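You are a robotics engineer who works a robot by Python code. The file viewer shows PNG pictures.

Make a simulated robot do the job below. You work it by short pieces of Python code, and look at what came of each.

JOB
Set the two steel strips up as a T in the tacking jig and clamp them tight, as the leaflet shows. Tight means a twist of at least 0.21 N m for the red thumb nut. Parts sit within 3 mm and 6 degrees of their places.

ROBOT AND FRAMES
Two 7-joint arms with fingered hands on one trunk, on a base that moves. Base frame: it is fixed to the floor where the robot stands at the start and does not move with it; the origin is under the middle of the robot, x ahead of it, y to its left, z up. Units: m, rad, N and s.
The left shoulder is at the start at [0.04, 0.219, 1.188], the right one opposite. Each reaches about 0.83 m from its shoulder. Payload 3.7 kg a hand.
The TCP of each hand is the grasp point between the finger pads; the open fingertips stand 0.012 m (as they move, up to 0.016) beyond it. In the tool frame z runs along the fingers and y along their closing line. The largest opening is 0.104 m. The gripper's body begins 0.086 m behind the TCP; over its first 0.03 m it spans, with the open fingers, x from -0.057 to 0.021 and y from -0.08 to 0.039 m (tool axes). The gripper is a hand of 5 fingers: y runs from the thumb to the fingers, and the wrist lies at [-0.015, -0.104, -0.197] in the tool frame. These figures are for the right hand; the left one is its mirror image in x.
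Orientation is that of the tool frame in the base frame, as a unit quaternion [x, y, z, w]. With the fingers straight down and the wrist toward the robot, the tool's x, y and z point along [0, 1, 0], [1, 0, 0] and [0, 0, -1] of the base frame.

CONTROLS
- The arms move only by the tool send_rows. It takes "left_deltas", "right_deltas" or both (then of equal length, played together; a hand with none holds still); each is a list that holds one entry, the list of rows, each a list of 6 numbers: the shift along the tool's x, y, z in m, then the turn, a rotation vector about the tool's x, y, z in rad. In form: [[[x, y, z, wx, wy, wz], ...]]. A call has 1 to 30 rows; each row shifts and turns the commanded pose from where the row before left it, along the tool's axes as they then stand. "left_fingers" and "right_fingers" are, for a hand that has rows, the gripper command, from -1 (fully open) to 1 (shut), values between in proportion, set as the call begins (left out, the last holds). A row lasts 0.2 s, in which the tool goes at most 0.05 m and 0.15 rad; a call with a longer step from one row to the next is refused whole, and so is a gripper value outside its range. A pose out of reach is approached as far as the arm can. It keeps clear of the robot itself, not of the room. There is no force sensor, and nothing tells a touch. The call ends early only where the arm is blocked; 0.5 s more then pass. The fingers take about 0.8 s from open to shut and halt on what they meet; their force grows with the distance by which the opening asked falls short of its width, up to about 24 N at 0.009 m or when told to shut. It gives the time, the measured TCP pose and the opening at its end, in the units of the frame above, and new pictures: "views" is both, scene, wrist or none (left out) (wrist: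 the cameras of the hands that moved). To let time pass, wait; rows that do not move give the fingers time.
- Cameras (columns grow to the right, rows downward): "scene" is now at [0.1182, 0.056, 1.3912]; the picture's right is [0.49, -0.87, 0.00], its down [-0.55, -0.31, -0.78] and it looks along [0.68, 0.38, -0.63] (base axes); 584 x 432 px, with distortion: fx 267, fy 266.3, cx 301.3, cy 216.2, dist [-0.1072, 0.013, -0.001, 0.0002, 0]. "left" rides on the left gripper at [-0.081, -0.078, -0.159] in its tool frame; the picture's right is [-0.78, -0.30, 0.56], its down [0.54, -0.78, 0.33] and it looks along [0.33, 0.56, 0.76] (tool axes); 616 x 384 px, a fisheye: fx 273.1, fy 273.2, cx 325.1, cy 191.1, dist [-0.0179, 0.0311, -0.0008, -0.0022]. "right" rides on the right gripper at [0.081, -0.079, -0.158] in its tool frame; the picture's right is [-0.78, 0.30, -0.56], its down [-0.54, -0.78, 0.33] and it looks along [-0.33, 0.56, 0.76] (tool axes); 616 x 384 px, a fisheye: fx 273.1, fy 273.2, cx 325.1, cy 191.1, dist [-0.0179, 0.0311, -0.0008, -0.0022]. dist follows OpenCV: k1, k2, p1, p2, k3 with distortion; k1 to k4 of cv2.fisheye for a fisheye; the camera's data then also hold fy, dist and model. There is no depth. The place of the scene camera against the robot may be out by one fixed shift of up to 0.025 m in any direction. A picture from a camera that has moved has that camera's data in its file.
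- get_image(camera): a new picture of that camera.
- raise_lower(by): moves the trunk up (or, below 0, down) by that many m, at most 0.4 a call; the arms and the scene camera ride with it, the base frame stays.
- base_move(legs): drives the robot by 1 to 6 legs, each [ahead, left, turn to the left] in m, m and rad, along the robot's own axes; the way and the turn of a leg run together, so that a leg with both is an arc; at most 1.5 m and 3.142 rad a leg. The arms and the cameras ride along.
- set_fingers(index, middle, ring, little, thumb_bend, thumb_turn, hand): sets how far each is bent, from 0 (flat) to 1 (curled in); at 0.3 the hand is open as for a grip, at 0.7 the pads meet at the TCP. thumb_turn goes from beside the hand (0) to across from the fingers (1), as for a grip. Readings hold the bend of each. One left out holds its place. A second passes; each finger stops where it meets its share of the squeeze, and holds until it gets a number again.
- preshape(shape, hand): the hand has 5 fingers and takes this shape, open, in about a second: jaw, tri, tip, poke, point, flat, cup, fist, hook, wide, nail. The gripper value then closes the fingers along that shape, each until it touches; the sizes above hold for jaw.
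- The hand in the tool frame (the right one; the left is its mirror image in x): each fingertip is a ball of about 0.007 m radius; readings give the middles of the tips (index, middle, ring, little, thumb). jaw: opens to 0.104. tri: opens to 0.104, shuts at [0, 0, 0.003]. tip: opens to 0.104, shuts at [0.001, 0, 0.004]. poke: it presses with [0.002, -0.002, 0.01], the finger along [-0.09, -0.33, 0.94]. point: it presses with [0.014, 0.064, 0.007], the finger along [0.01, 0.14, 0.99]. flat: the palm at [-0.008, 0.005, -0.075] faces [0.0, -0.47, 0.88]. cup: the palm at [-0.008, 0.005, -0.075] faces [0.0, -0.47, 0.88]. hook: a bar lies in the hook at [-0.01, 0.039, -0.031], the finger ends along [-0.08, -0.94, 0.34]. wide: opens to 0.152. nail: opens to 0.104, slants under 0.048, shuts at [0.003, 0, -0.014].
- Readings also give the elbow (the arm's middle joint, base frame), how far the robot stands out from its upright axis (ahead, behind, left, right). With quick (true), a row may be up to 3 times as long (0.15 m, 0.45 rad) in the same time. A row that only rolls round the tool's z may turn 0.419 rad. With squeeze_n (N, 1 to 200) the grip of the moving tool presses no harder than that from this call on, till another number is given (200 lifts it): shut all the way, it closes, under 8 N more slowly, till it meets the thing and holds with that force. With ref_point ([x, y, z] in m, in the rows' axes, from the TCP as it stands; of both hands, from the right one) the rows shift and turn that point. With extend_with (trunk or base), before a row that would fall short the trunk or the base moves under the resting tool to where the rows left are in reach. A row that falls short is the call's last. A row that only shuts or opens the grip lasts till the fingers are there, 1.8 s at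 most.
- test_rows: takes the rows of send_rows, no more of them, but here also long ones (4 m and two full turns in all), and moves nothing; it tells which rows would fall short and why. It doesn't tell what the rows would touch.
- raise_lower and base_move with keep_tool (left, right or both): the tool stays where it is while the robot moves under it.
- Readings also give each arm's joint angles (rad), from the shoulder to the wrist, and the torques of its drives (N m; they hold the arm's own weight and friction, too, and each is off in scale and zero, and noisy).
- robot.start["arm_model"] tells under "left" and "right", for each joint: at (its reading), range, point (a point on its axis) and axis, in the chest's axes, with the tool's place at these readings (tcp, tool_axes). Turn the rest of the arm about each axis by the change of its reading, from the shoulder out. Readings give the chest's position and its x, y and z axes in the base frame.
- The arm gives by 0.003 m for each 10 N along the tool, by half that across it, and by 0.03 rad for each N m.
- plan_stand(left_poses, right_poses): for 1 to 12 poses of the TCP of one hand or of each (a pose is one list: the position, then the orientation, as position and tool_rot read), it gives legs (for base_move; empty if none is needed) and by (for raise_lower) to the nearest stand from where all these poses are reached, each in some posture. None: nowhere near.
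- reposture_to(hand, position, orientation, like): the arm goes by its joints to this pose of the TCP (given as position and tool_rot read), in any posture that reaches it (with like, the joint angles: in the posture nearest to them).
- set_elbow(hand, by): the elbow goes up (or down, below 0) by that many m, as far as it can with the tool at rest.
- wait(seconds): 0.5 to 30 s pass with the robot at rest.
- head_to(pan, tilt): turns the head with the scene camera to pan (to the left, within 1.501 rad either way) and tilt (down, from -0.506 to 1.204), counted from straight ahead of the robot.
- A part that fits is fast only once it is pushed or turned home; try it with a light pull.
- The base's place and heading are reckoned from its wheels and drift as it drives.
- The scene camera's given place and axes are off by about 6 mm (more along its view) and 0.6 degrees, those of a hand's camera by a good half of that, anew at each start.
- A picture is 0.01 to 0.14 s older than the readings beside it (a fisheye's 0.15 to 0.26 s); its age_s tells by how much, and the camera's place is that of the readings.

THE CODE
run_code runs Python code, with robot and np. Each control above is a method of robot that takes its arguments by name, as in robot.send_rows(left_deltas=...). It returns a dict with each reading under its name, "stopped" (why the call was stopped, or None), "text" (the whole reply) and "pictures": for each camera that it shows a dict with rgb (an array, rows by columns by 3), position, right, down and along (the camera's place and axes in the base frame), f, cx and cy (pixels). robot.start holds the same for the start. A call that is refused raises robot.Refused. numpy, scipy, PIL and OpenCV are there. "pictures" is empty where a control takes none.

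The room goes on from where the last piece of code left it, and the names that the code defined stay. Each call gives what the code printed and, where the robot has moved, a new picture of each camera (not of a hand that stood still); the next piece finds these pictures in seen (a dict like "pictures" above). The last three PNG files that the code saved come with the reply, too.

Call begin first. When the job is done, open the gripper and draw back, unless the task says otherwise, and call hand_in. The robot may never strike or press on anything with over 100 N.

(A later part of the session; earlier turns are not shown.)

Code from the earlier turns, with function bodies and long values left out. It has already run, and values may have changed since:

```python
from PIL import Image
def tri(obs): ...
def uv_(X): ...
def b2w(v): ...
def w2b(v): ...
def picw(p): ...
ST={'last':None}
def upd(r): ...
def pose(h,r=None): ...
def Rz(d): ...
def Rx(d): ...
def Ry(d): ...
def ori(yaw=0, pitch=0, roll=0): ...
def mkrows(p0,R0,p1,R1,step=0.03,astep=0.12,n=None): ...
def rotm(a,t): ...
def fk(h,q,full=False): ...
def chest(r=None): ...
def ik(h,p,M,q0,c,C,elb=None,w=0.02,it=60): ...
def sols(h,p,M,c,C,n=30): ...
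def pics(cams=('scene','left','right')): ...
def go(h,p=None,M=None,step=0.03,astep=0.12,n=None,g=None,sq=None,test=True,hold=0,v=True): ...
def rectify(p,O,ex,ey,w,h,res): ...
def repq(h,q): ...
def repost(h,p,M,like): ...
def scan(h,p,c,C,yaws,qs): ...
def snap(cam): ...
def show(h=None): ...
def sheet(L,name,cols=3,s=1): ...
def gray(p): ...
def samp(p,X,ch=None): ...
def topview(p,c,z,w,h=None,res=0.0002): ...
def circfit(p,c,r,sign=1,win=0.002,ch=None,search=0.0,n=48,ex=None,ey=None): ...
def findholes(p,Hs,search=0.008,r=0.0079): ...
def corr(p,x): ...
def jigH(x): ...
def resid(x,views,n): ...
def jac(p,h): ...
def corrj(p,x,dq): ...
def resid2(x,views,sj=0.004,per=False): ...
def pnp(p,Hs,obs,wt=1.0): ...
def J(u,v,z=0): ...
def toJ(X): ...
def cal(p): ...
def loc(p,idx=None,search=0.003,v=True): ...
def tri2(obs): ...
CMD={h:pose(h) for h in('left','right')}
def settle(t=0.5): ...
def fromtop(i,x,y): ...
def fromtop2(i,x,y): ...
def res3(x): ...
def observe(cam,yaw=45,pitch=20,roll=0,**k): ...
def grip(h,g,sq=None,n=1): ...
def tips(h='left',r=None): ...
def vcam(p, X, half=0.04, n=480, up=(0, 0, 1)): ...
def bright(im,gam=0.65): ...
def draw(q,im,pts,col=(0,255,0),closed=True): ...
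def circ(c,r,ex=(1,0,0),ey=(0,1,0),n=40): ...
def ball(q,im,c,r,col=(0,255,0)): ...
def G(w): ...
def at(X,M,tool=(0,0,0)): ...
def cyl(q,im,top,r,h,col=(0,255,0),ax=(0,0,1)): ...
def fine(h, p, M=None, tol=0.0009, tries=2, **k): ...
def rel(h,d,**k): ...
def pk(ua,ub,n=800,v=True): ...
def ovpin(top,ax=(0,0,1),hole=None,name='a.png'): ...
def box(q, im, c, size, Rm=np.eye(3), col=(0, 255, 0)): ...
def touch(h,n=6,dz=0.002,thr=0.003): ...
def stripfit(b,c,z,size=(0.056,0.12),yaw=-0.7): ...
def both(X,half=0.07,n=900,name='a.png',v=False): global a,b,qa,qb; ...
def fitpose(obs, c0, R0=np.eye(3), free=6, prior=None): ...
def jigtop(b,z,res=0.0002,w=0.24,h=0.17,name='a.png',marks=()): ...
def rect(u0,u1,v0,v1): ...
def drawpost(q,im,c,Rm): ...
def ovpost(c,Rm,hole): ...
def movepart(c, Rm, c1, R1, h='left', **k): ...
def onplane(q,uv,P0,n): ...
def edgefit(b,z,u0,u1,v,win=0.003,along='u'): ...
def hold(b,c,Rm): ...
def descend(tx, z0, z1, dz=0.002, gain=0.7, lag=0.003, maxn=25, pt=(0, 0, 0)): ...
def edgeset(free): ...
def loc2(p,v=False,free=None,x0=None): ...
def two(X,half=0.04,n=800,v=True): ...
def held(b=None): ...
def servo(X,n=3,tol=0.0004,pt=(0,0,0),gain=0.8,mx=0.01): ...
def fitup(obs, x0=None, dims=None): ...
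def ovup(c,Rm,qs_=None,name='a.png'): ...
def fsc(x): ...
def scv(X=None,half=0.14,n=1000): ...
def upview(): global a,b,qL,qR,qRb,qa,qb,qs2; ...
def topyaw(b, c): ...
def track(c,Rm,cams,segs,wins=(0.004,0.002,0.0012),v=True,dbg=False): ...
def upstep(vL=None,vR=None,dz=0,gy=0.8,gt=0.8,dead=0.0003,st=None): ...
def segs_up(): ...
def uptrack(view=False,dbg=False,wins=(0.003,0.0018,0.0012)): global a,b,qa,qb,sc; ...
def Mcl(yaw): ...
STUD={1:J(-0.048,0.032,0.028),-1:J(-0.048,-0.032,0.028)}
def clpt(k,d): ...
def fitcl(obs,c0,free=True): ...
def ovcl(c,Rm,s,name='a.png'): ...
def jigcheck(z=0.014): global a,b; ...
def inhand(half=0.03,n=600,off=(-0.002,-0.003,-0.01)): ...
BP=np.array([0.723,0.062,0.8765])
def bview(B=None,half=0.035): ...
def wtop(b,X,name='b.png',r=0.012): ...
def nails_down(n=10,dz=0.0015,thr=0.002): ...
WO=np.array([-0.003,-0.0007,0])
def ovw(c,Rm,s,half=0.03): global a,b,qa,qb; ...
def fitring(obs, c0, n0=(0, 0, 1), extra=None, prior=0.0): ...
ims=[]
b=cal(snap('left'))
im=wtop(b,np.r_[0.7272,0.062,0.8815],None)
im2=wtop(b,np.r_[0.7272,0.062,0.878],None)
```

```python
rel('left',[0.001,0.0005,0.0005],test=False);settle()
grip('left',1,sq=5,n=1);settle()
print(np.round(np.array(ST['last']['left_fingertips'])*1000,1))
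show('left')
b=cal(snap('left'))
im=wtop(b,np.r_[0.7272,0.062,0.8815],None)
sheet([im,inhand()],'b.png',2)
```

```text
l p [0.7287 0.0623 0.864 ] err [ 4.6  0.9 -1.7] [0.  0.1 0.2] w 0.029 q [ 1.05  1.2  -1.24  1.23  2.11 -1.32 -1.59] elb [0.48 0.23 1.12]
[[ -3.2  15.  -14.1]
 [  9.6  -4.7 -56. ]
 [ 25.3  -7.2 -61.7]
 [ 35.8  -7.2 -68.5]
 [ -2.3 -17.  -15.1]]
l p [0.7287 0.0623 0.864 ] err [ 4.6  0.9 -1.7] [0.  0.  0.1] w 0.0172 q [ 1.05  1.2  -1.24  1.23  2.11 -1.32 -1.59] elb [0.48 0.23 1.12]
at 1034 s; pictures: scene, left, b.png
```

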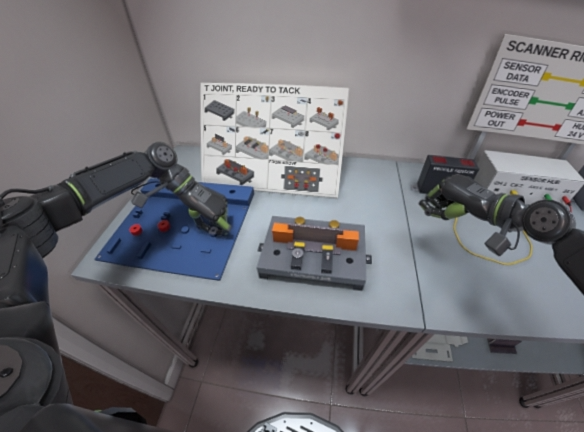

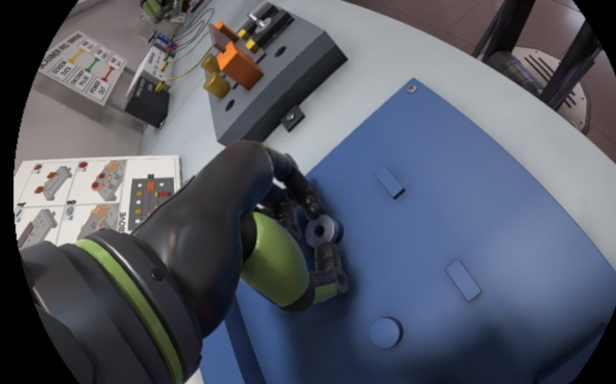

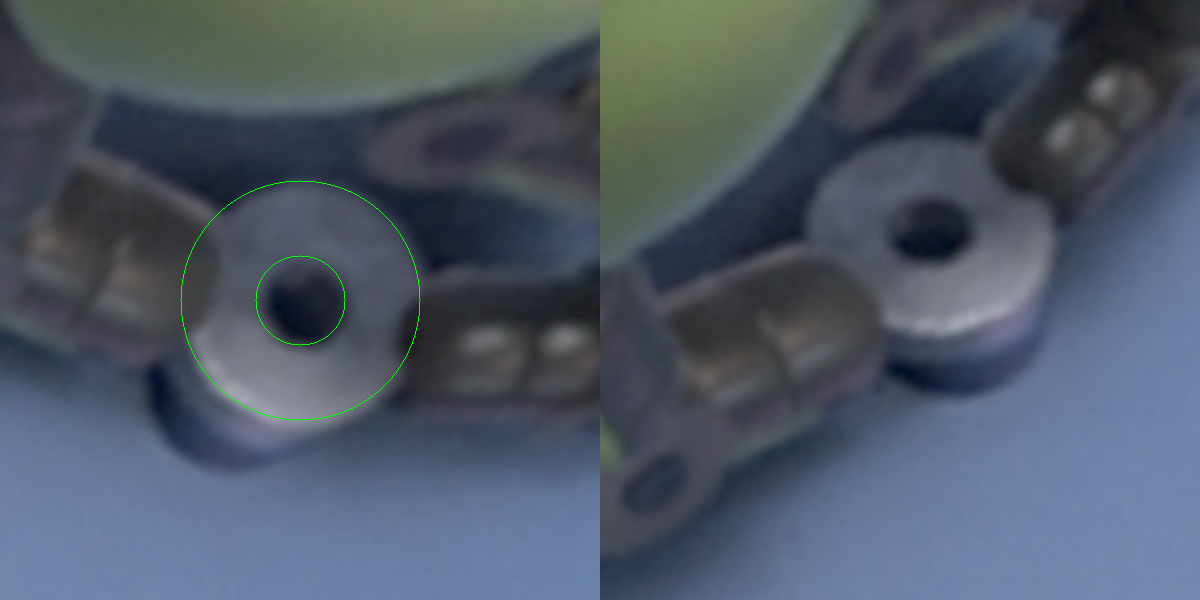

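```python
hold(b,np.array([0.7268,0.0618,0.8815]),np.eye(3))
p,M=pose('left');print('in tool',np.round(M.T@(np.array([0.7268,0.0618,0.8815])-p)*1000,1))
rel('left',[0,0,0.024],step=0.006);settle()
i1=inhand()
rel('left',[-0.02,0,0.10],step=0.012);settle()
i2=inhand()
t=J(-0.048,-0.032,0.075)
go('left',np.r_[t[:2]-(M@WO)[:2],0.99],M,step=0.012);settle()
i3=inhand()
sheet([i1,i2,i3],'b.png',3)
```

```text
in tool [ -1.8   0.8 -17.5]
l p [0.7279 0.0607 0.8879] err [ 3.8 -0.8 -1.8] [0.  0.  0.1] w 0.0172 q [ 1.09  1.22 -1.22  1.26  2.1  -1.36 -1.54] elb [0.48 0.23 1.13]
l p [0.7073 0.0611 0.9872] err [ 3.2 -0.3 -2.5] [0.  0.  0.2] w 0.0172 q [ 1.22  1.32 -1.12  1.43  2.1  -1.52 -1.35] elb [0.46 0.25 1.16]
l p [ 0.6599 -0.2309  0.987 ] err [ 5.6  0.3 -3. ] [0.  0.  0.1] w 0.0172 q [ 1.33  0.81 -1.26  1.74  1.78 -1.19 -0.6 ] elb [0.56 0.13 1.14]
at 1045 s; pictures: scene, left, b.png
```

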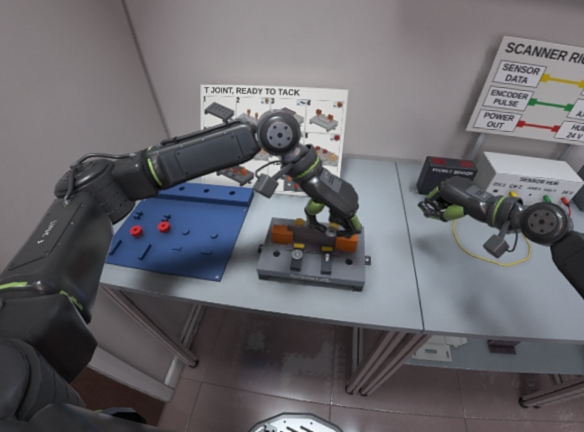

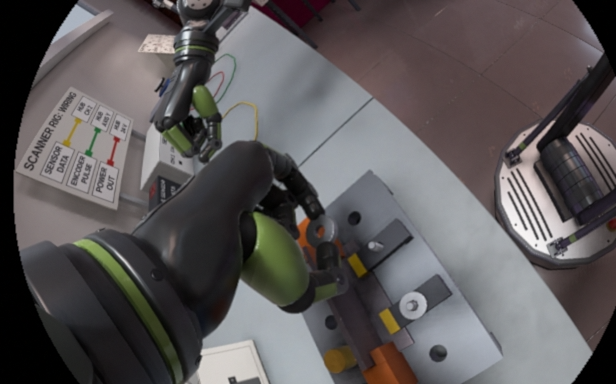

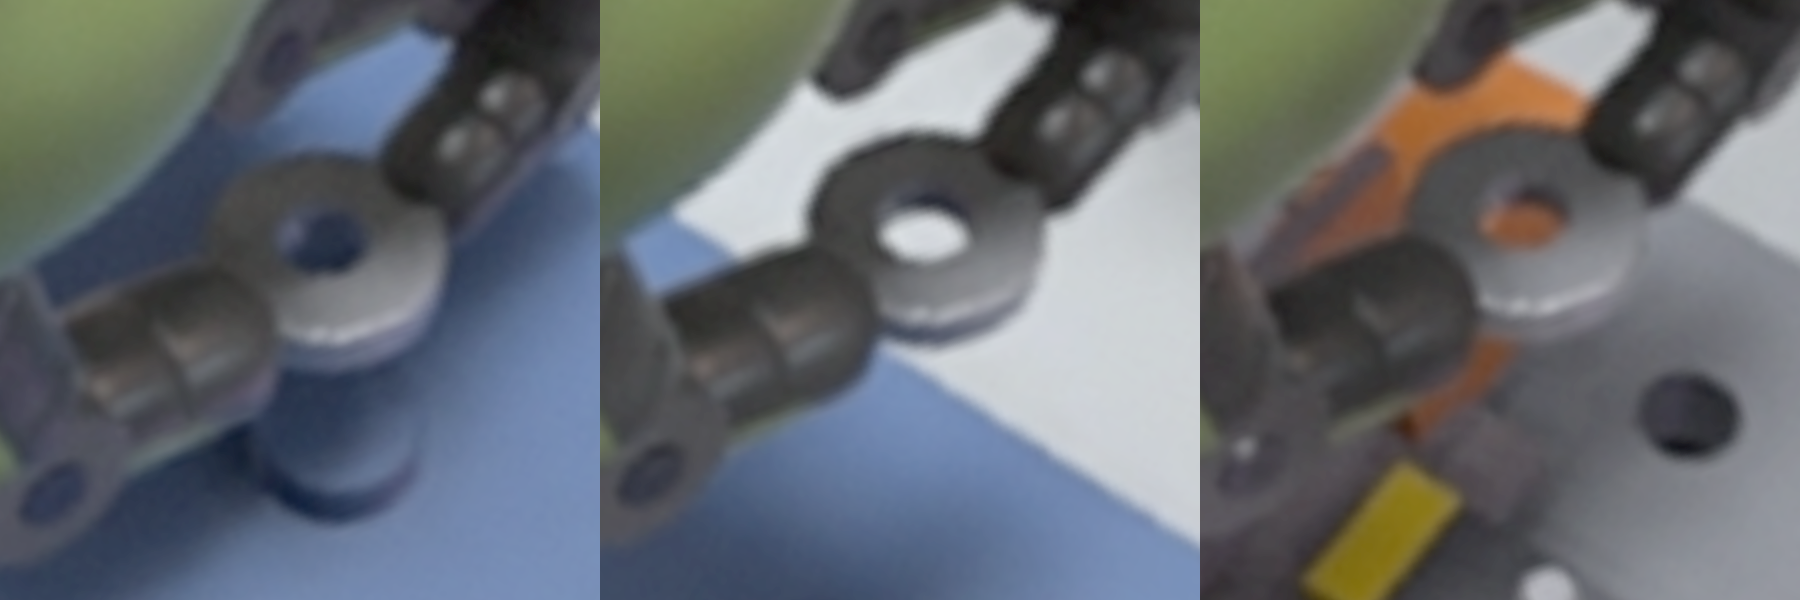

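```python
M=ori(-110)
go('left',CMD['left'][0],M,astep=0.06);settle()
servo((-0.048,-0.032,0.065),n=4,mx=0.02)
c,Rm=held()
a,b,qa,qb=two(c*0.5+STUD[-1]*0.5,0.05)
ovw(c,Rm,-1)
Image.fromarray(bright(scv()['rgb'])).save('c.png')
print(toJ(c),Rm[:,2])
```

```text
l p [ 0.6596 -0.2316  0.9876] err [ 5.3 -0.4 -2.4] [0.1 0.2 0.6] w 0.0172 q [ 1.33  0.76 -1.24  1.65  1.86 -1.28 -0.8 ] elb [0.57 0.12 1.14]
servo [-48.  -31.6  65.7]
right inliers 90 of 129 [ 5.9  1.9 -0.7 -5.1  4.6 -2. ]
left inliers 69 of 101 [ 0.4 -0.1  0.5 -1.2 -1.  -2.1]
[-0.0479 -0.0316  0.0658] [0.0056 0.0002 1.    ]
at 1051 s; pictures: scene, left, a.png, b.png, c.png
```

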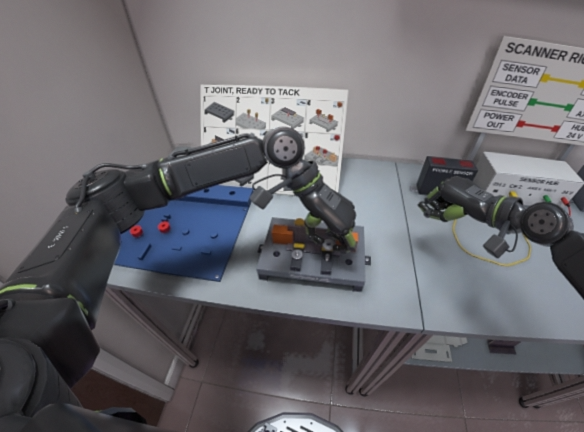

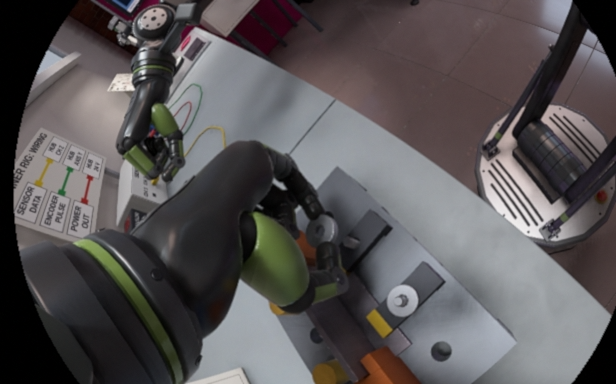

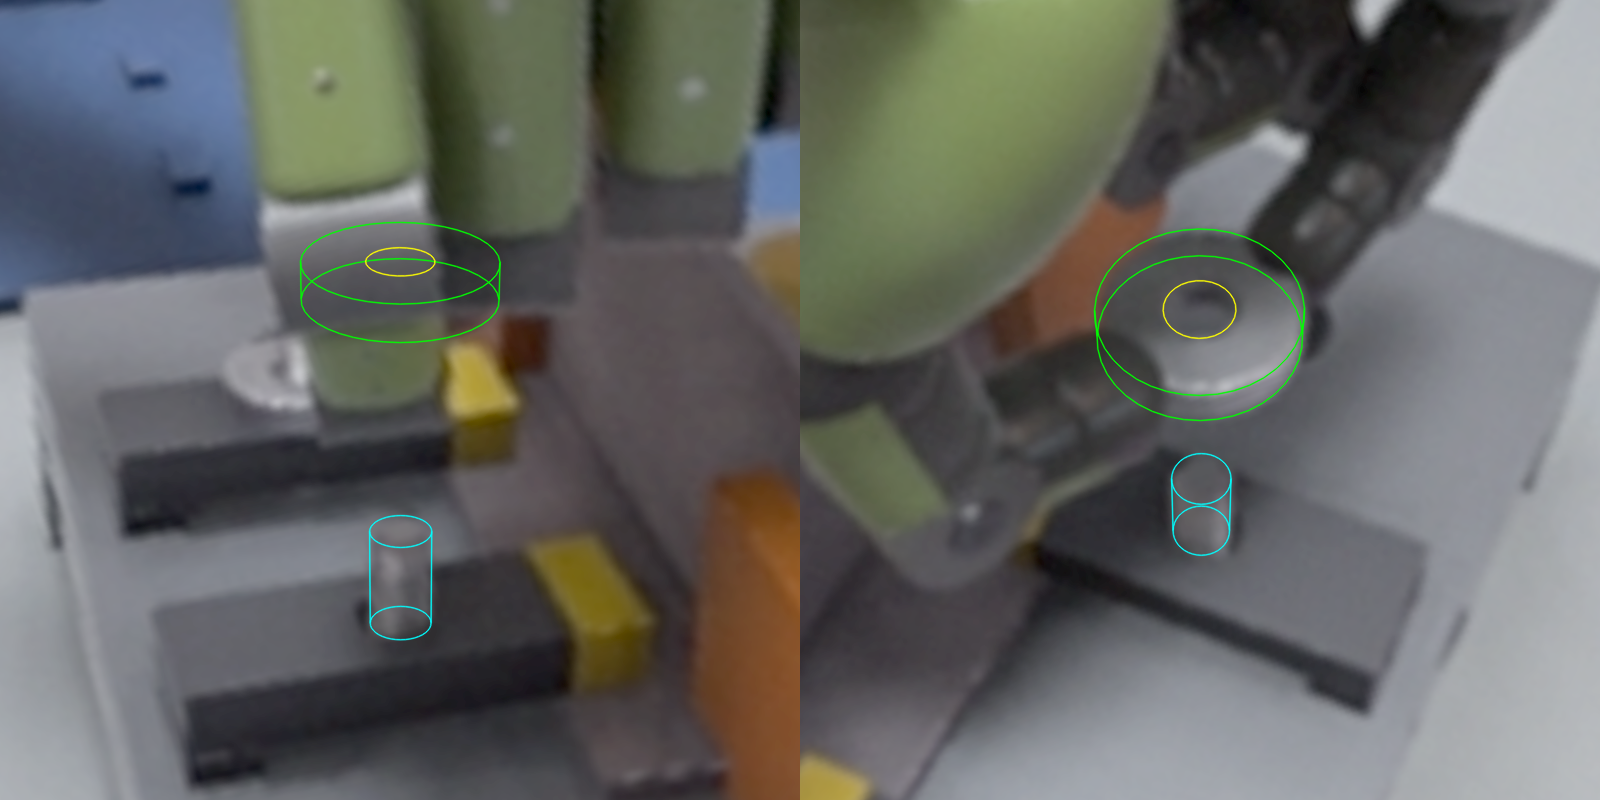

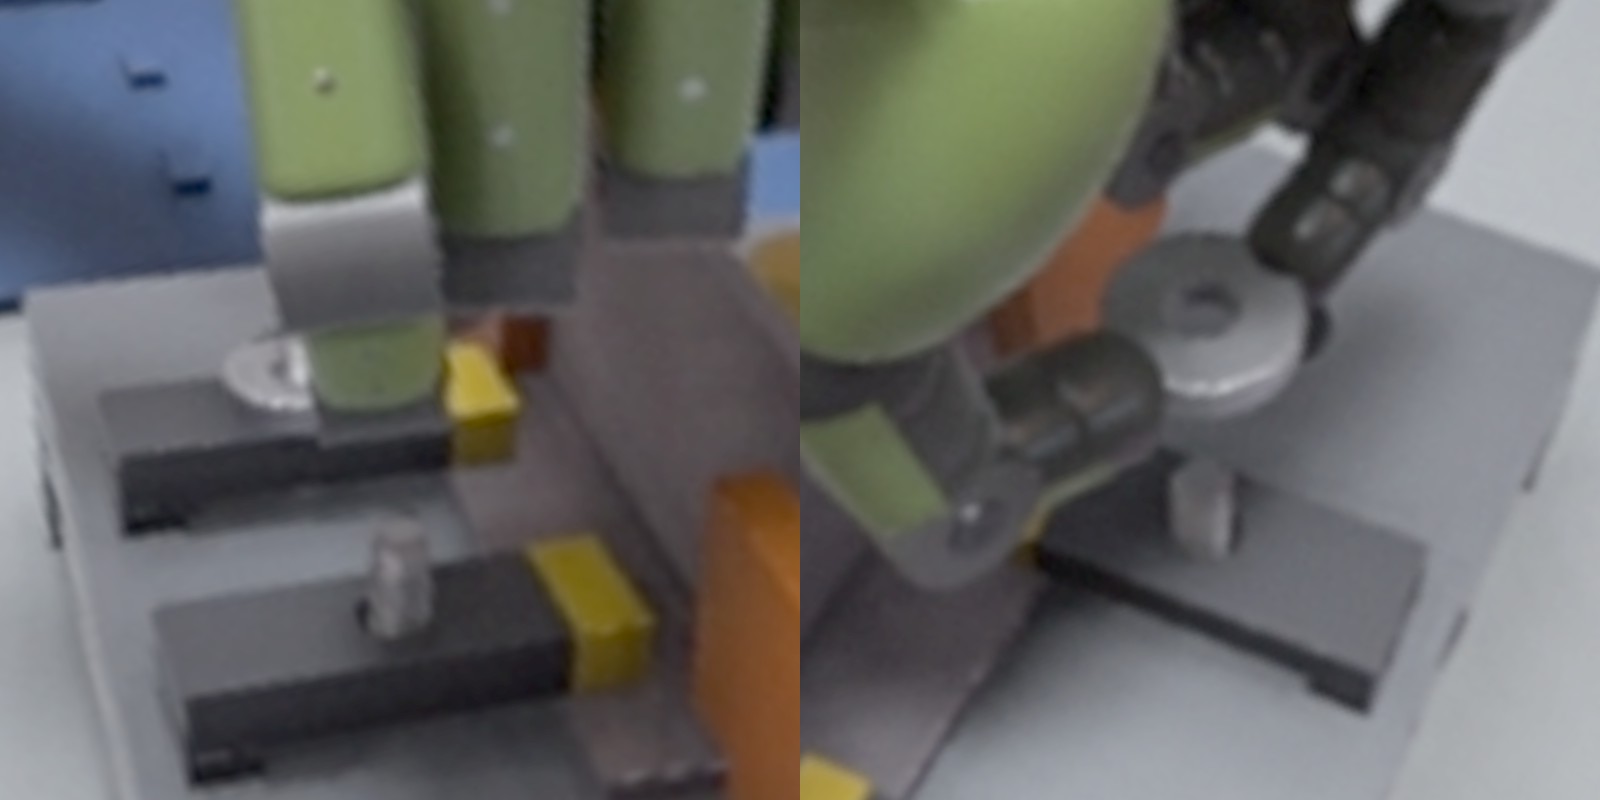

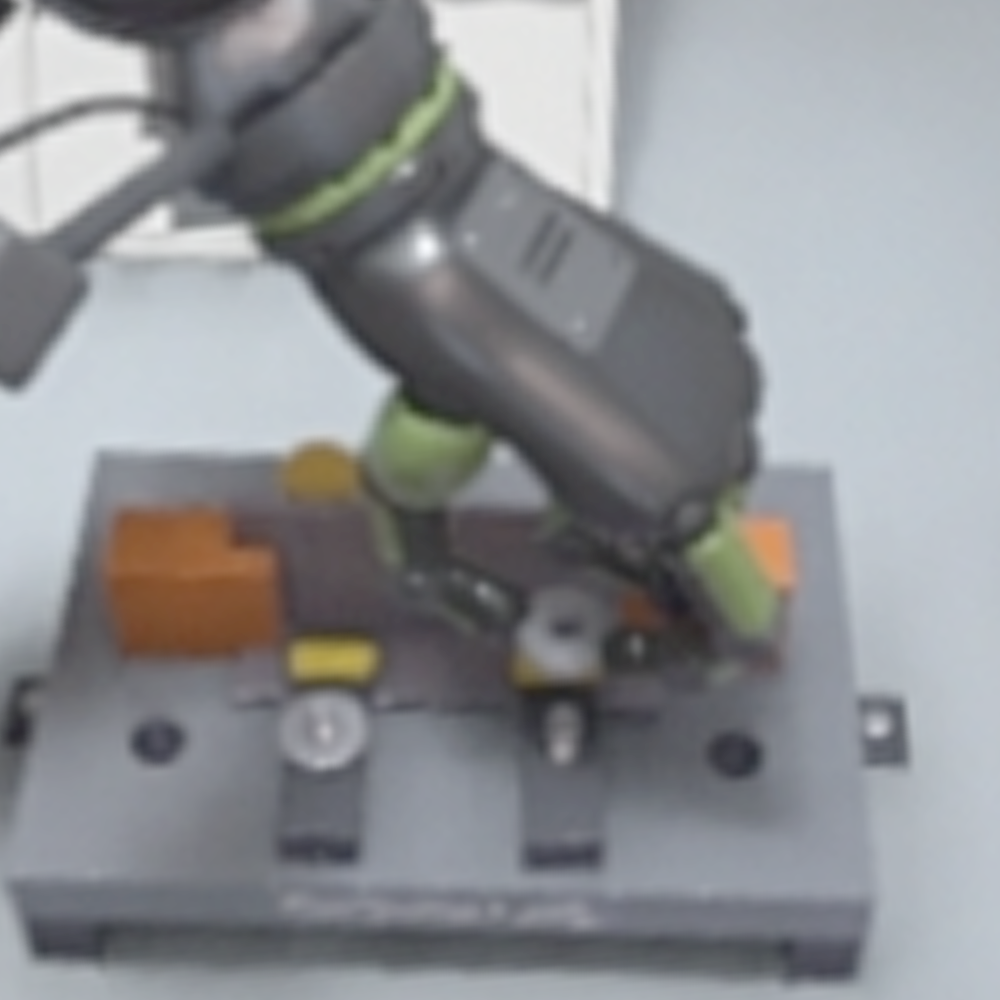

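```python
servo((-0.048,-0.032,0.045),n=4,mx=0.01)
c,Rm=held()
a,b,qa,qb=two(c*0.5+STUD[-1]*0.5,0.035)
ovw(c,Rm,-1)
p,M=pose('left')
F=np.array(ST['last']['left_fingertips']);print(np.round([toJ(p+M@f) for f in F],3))
sheet([bright(vcam(a,J(-0.03,-0.05,0.05),0.08,900)['rgb']),bright(scv()['rgb'])[100:1000,100:1000]],'c.png',2)
```

```text
servo [-48.3 -32.4  45.4]
right inliers 89 of 133 [ 6.1  1.8 -0.7 -5.   4.3 -3.1]
left inliers 64 of 98 [-0.4 -1.6  0.1  1.4 -2.  -3.1]
[[-0.055 -0.046  0.042]
 [-0.038 -0.033  0.085]
 [-0.021 -0.036  0.091]
 [-0.01  -0.039  0.097]
 [-0.044 -0.017  0.043]]
at 1055 s; pictures: scene, left, a.png, b.png, c.png
```

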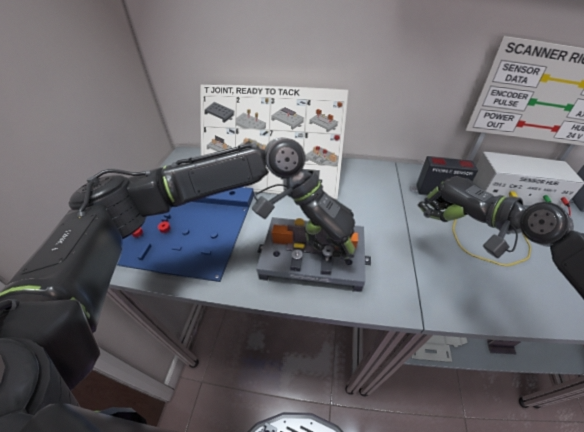

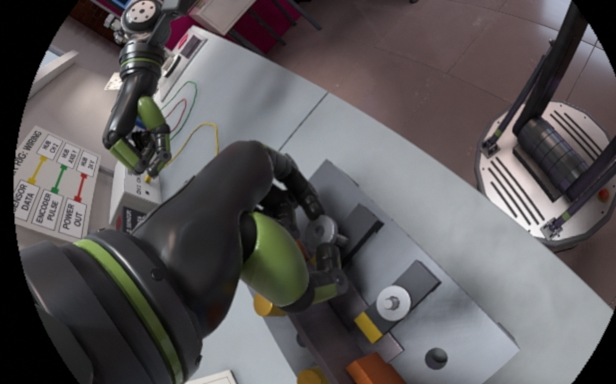

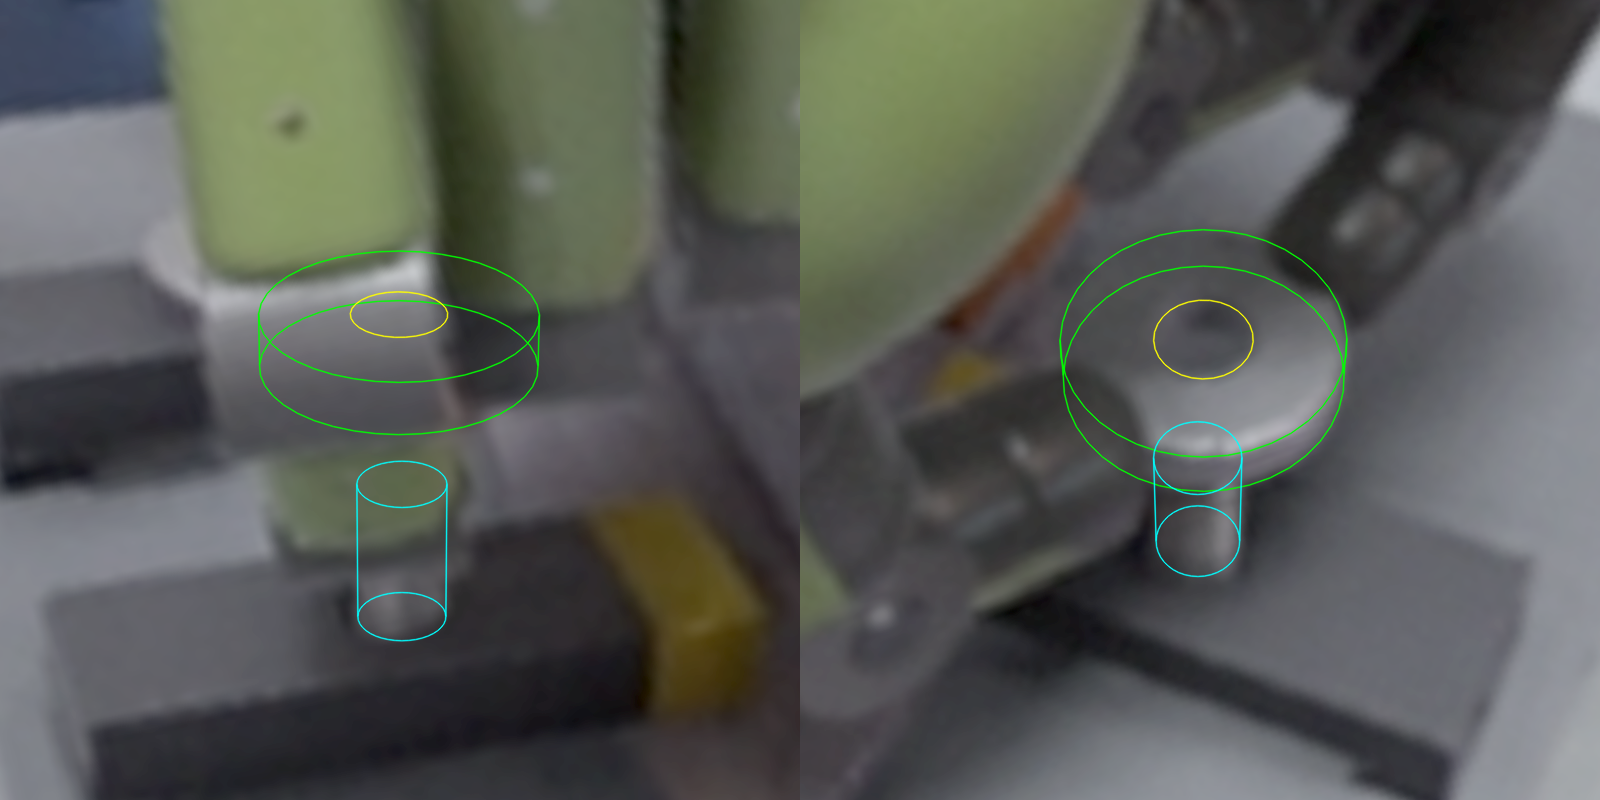

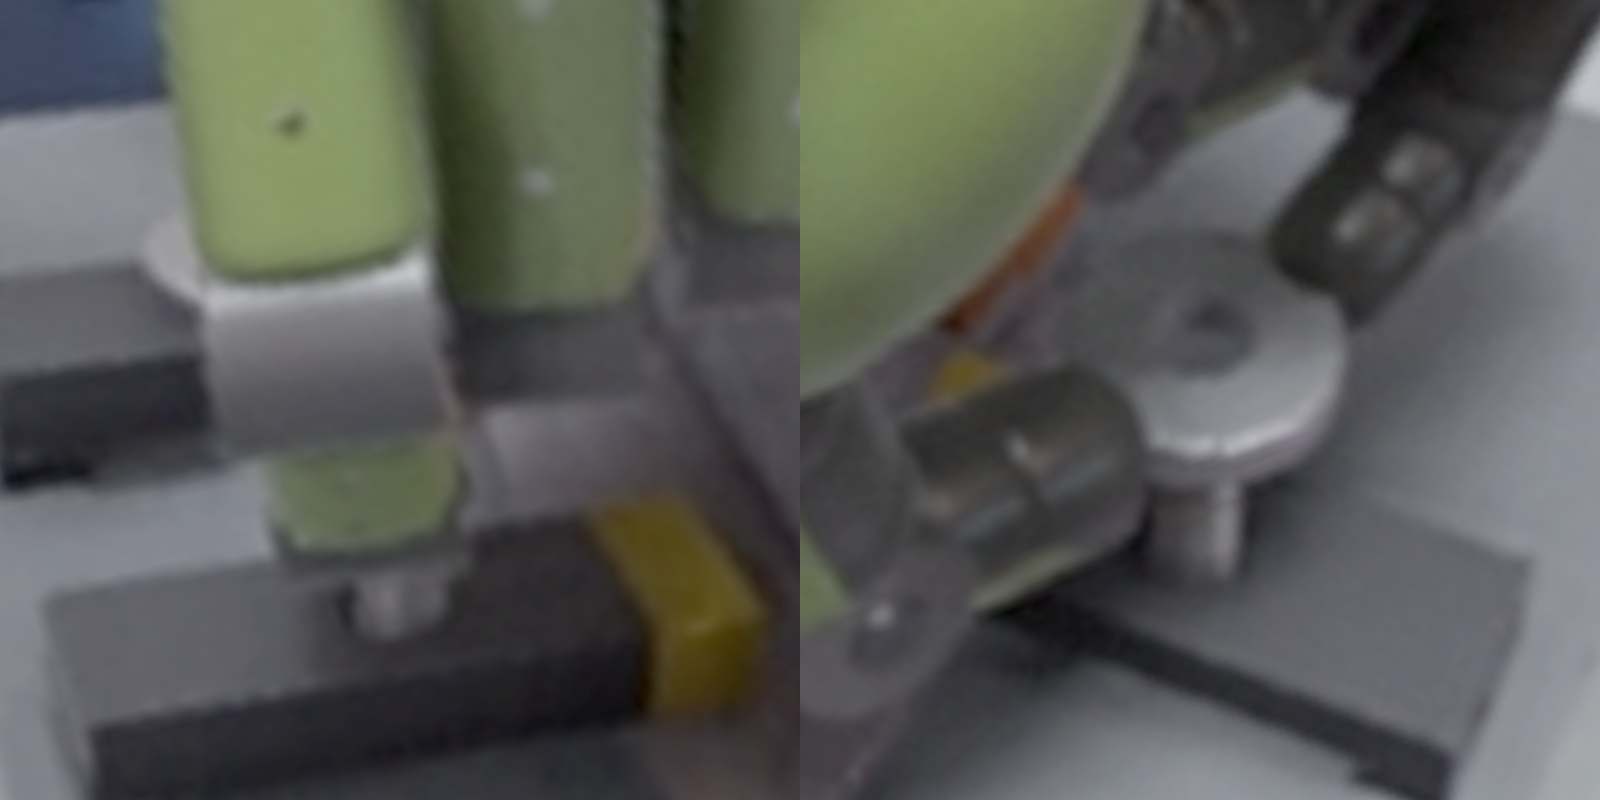

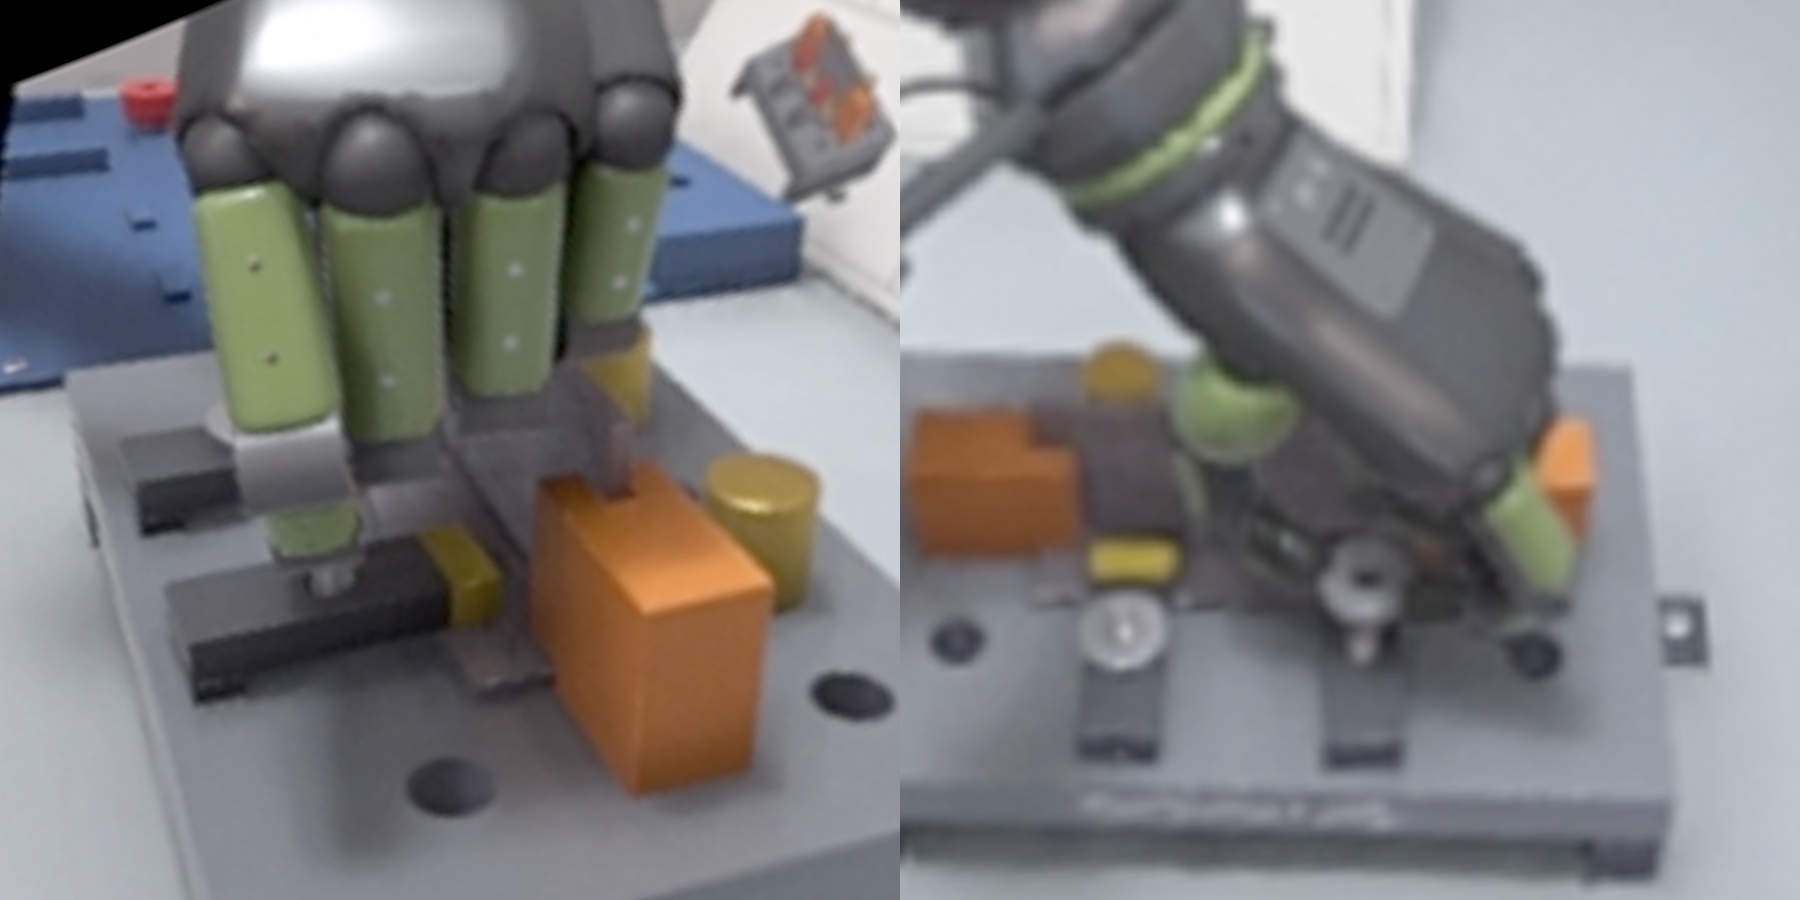

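```python
servo((-0.048,-0.032,0.0355),n=5,mx=0.006)
ok=descend((-0.048,-0.032),0.0325,0.0285,dz=0.001,lag=0.002)
c,Rm=held()
a,b,qa,qb=two(STUD[-1],0.03)
ovw(c,Rm,-1)
print(ok);show('left')
```

```text
servo [-48.4 -32.3  35.3]
[-48.3 -32.3  35.3] lag 0.0 yaw -9.0
[-48.4 -31.5  34.2] lag -0.1 yaw -9.0
[-48.4 -31.7  33.3] lag 0.0 yaw -9.0
[-48.3 -32.2  32. ] lag -0.3 yaw -9.1
[-47.4 -32.5  31.7] lag 0.4 yaw -9.1
[-47.3 -32.6  30.7] lag 0.4 yaw -9.0
[-48.6 -31.7  29.3] lag 0.0 yaw -9.1
[-48.7 -31.7  29.5] lag 1.0 yaw -9.1
right inliers 87 of 128 [ 6.1  1.7 -0.8 -5.   4.3 -3.2]
left inliers 60 of 96 [-0.3  0.3 -0.6  1.1 -1.3 -3. ]
True
l p [ 0.6525 -0.2293  0.9184] err [ 5.7 -0.7 -1.7] [0.1 0.2 0.6] w 0.0169 q [ 1.22  0.78 -1.3   1.66  1.8  -1.16 -0.86] elb [0.56 0.12 1.11]
at 1067 s; pictures: scene, left, a.png, b.png
```

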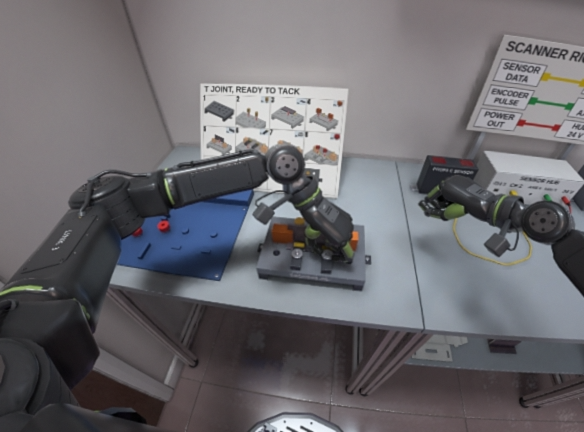

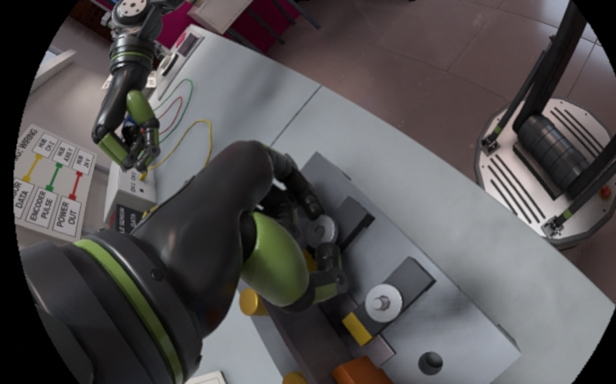

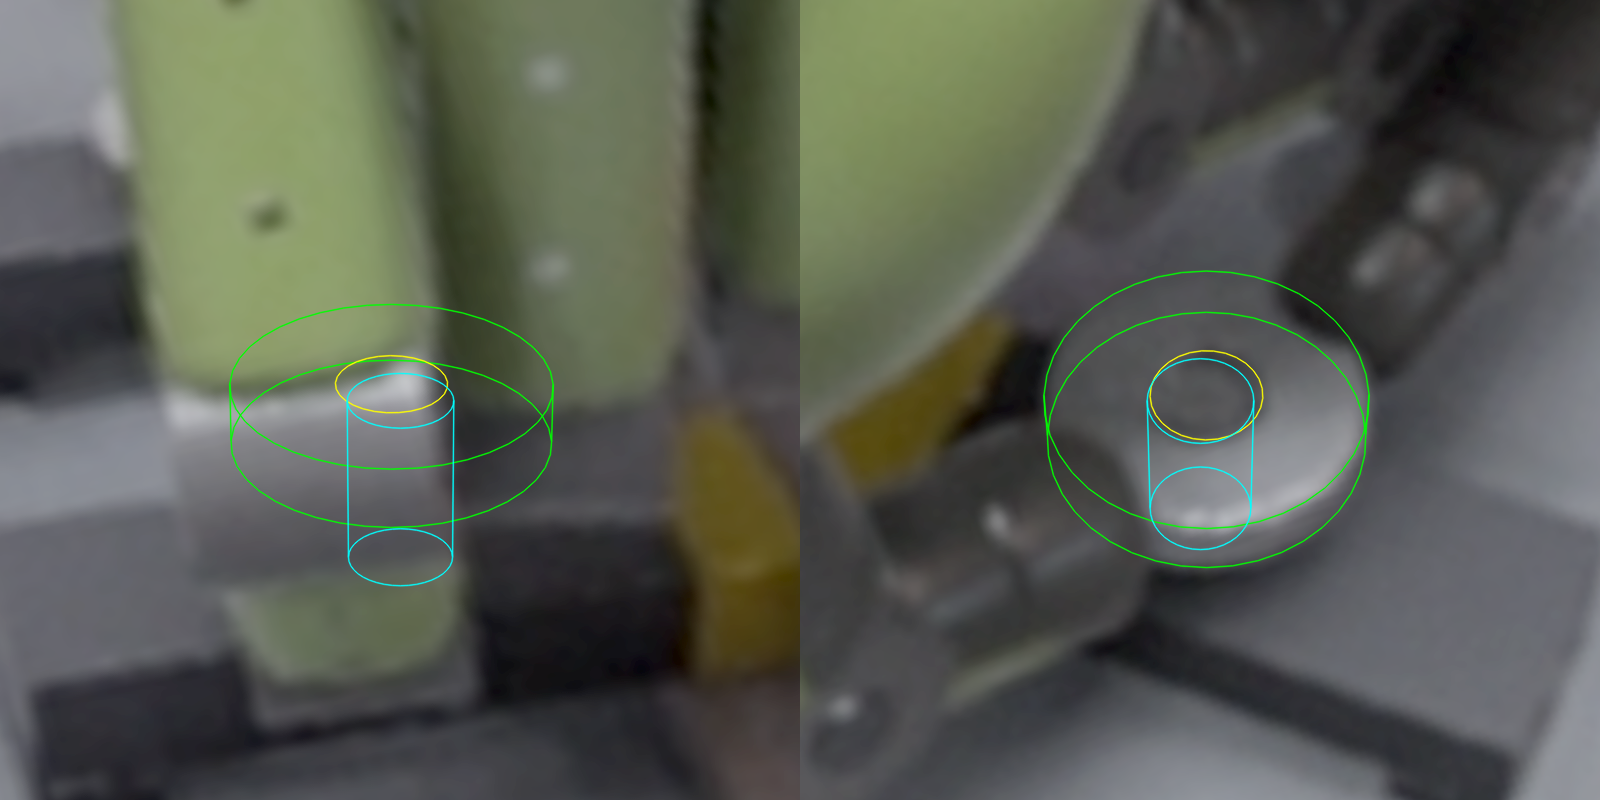

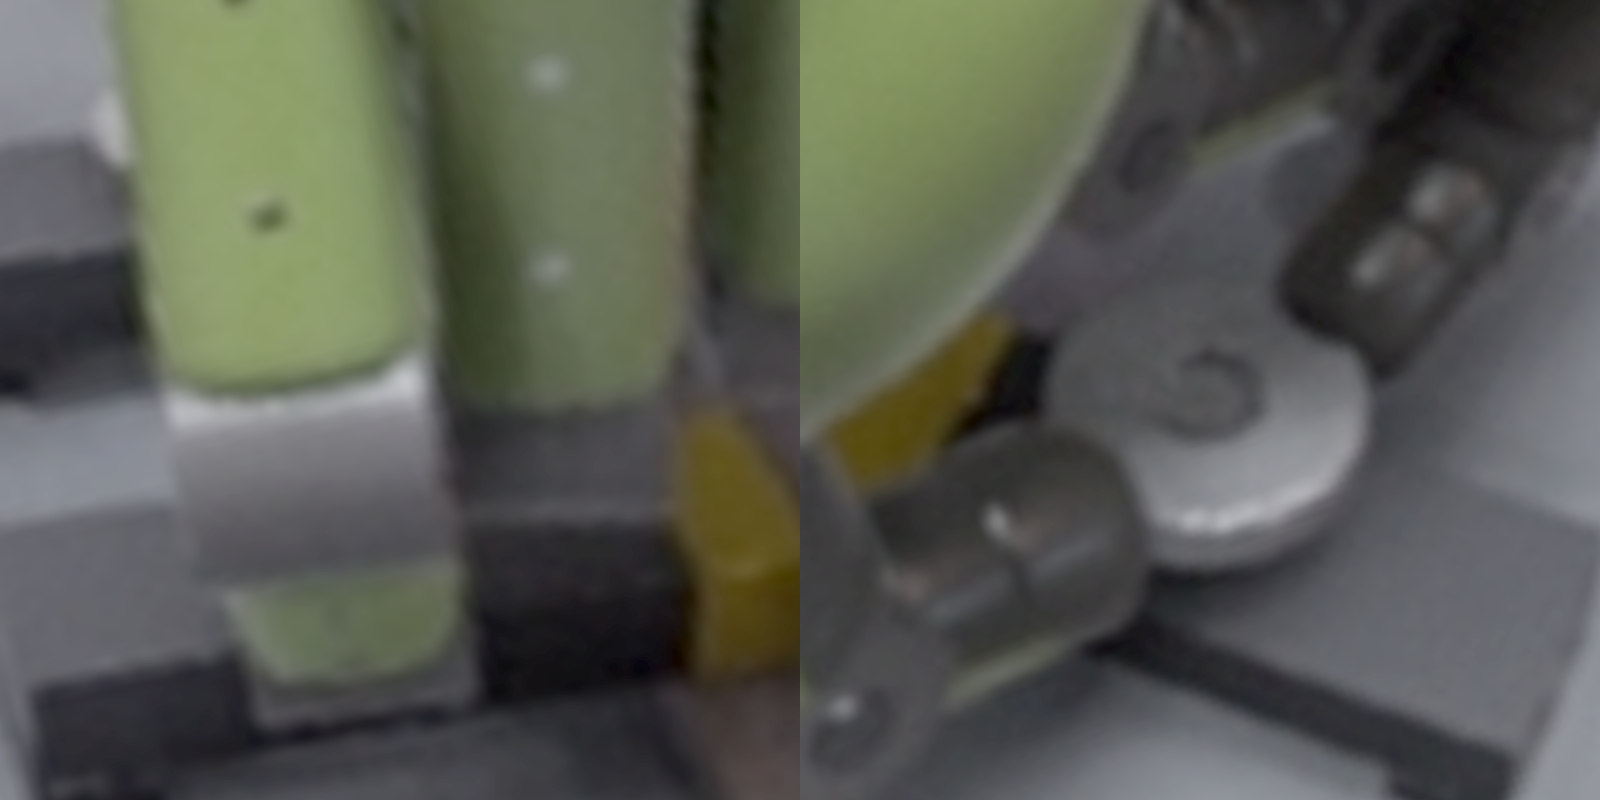

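```python
ok=descend((-0.048,-0.032),0.03,0.0212,dz=0.0013,lag=0.0022)
c,Rm=held()
a,b,qa,qb=two(STUD[-1]-[0,0,0.005],0.03)
ovw(c,Rm,-1)
print(ok);show('left')
```

```text
[-48.6 -31.7  29.5] lag 0.0 yaw -9.1
[-47.7 -32.   27.3] lag -0.9 yaw -9.1
[-47.9 -32.3  26.1] lag -0.8 yaw -9.1
[-47.9 -32.3  24.8] lag -0.8 yaw -9.0
[-48.2 -32.3  23.9] lag -0.3 yaw -9.0
[-48.  -32.3  23.9] lag 1.0 yaw -9.1
[-48.  -32.4  23.8] lag 2.1 yaw -9.0
[-47.8 -32.4  23.7] lag 2.5 yaw -9.1
held up
right inliers 78 of 121 [ 6.1  1.9 -0.5 -4.5  4.5 -2.6]
left inliers 58 of 96 [ 0.8 -0.4  0.7 -0.2 -1.9 -4. ]
False
l p [ 0.6517 -0.2303  0.9117] err [ 4.5 -1.6 -0.1] [-0.2  0.2  0.6] w 0.0172 q [ 1.21  0.77 -1.3   1.65  1.8  -1.15 -0.87] elb [0.56 0.12 1.11]
at 1074 s; pictures: scene, left, a.png, b.png
```

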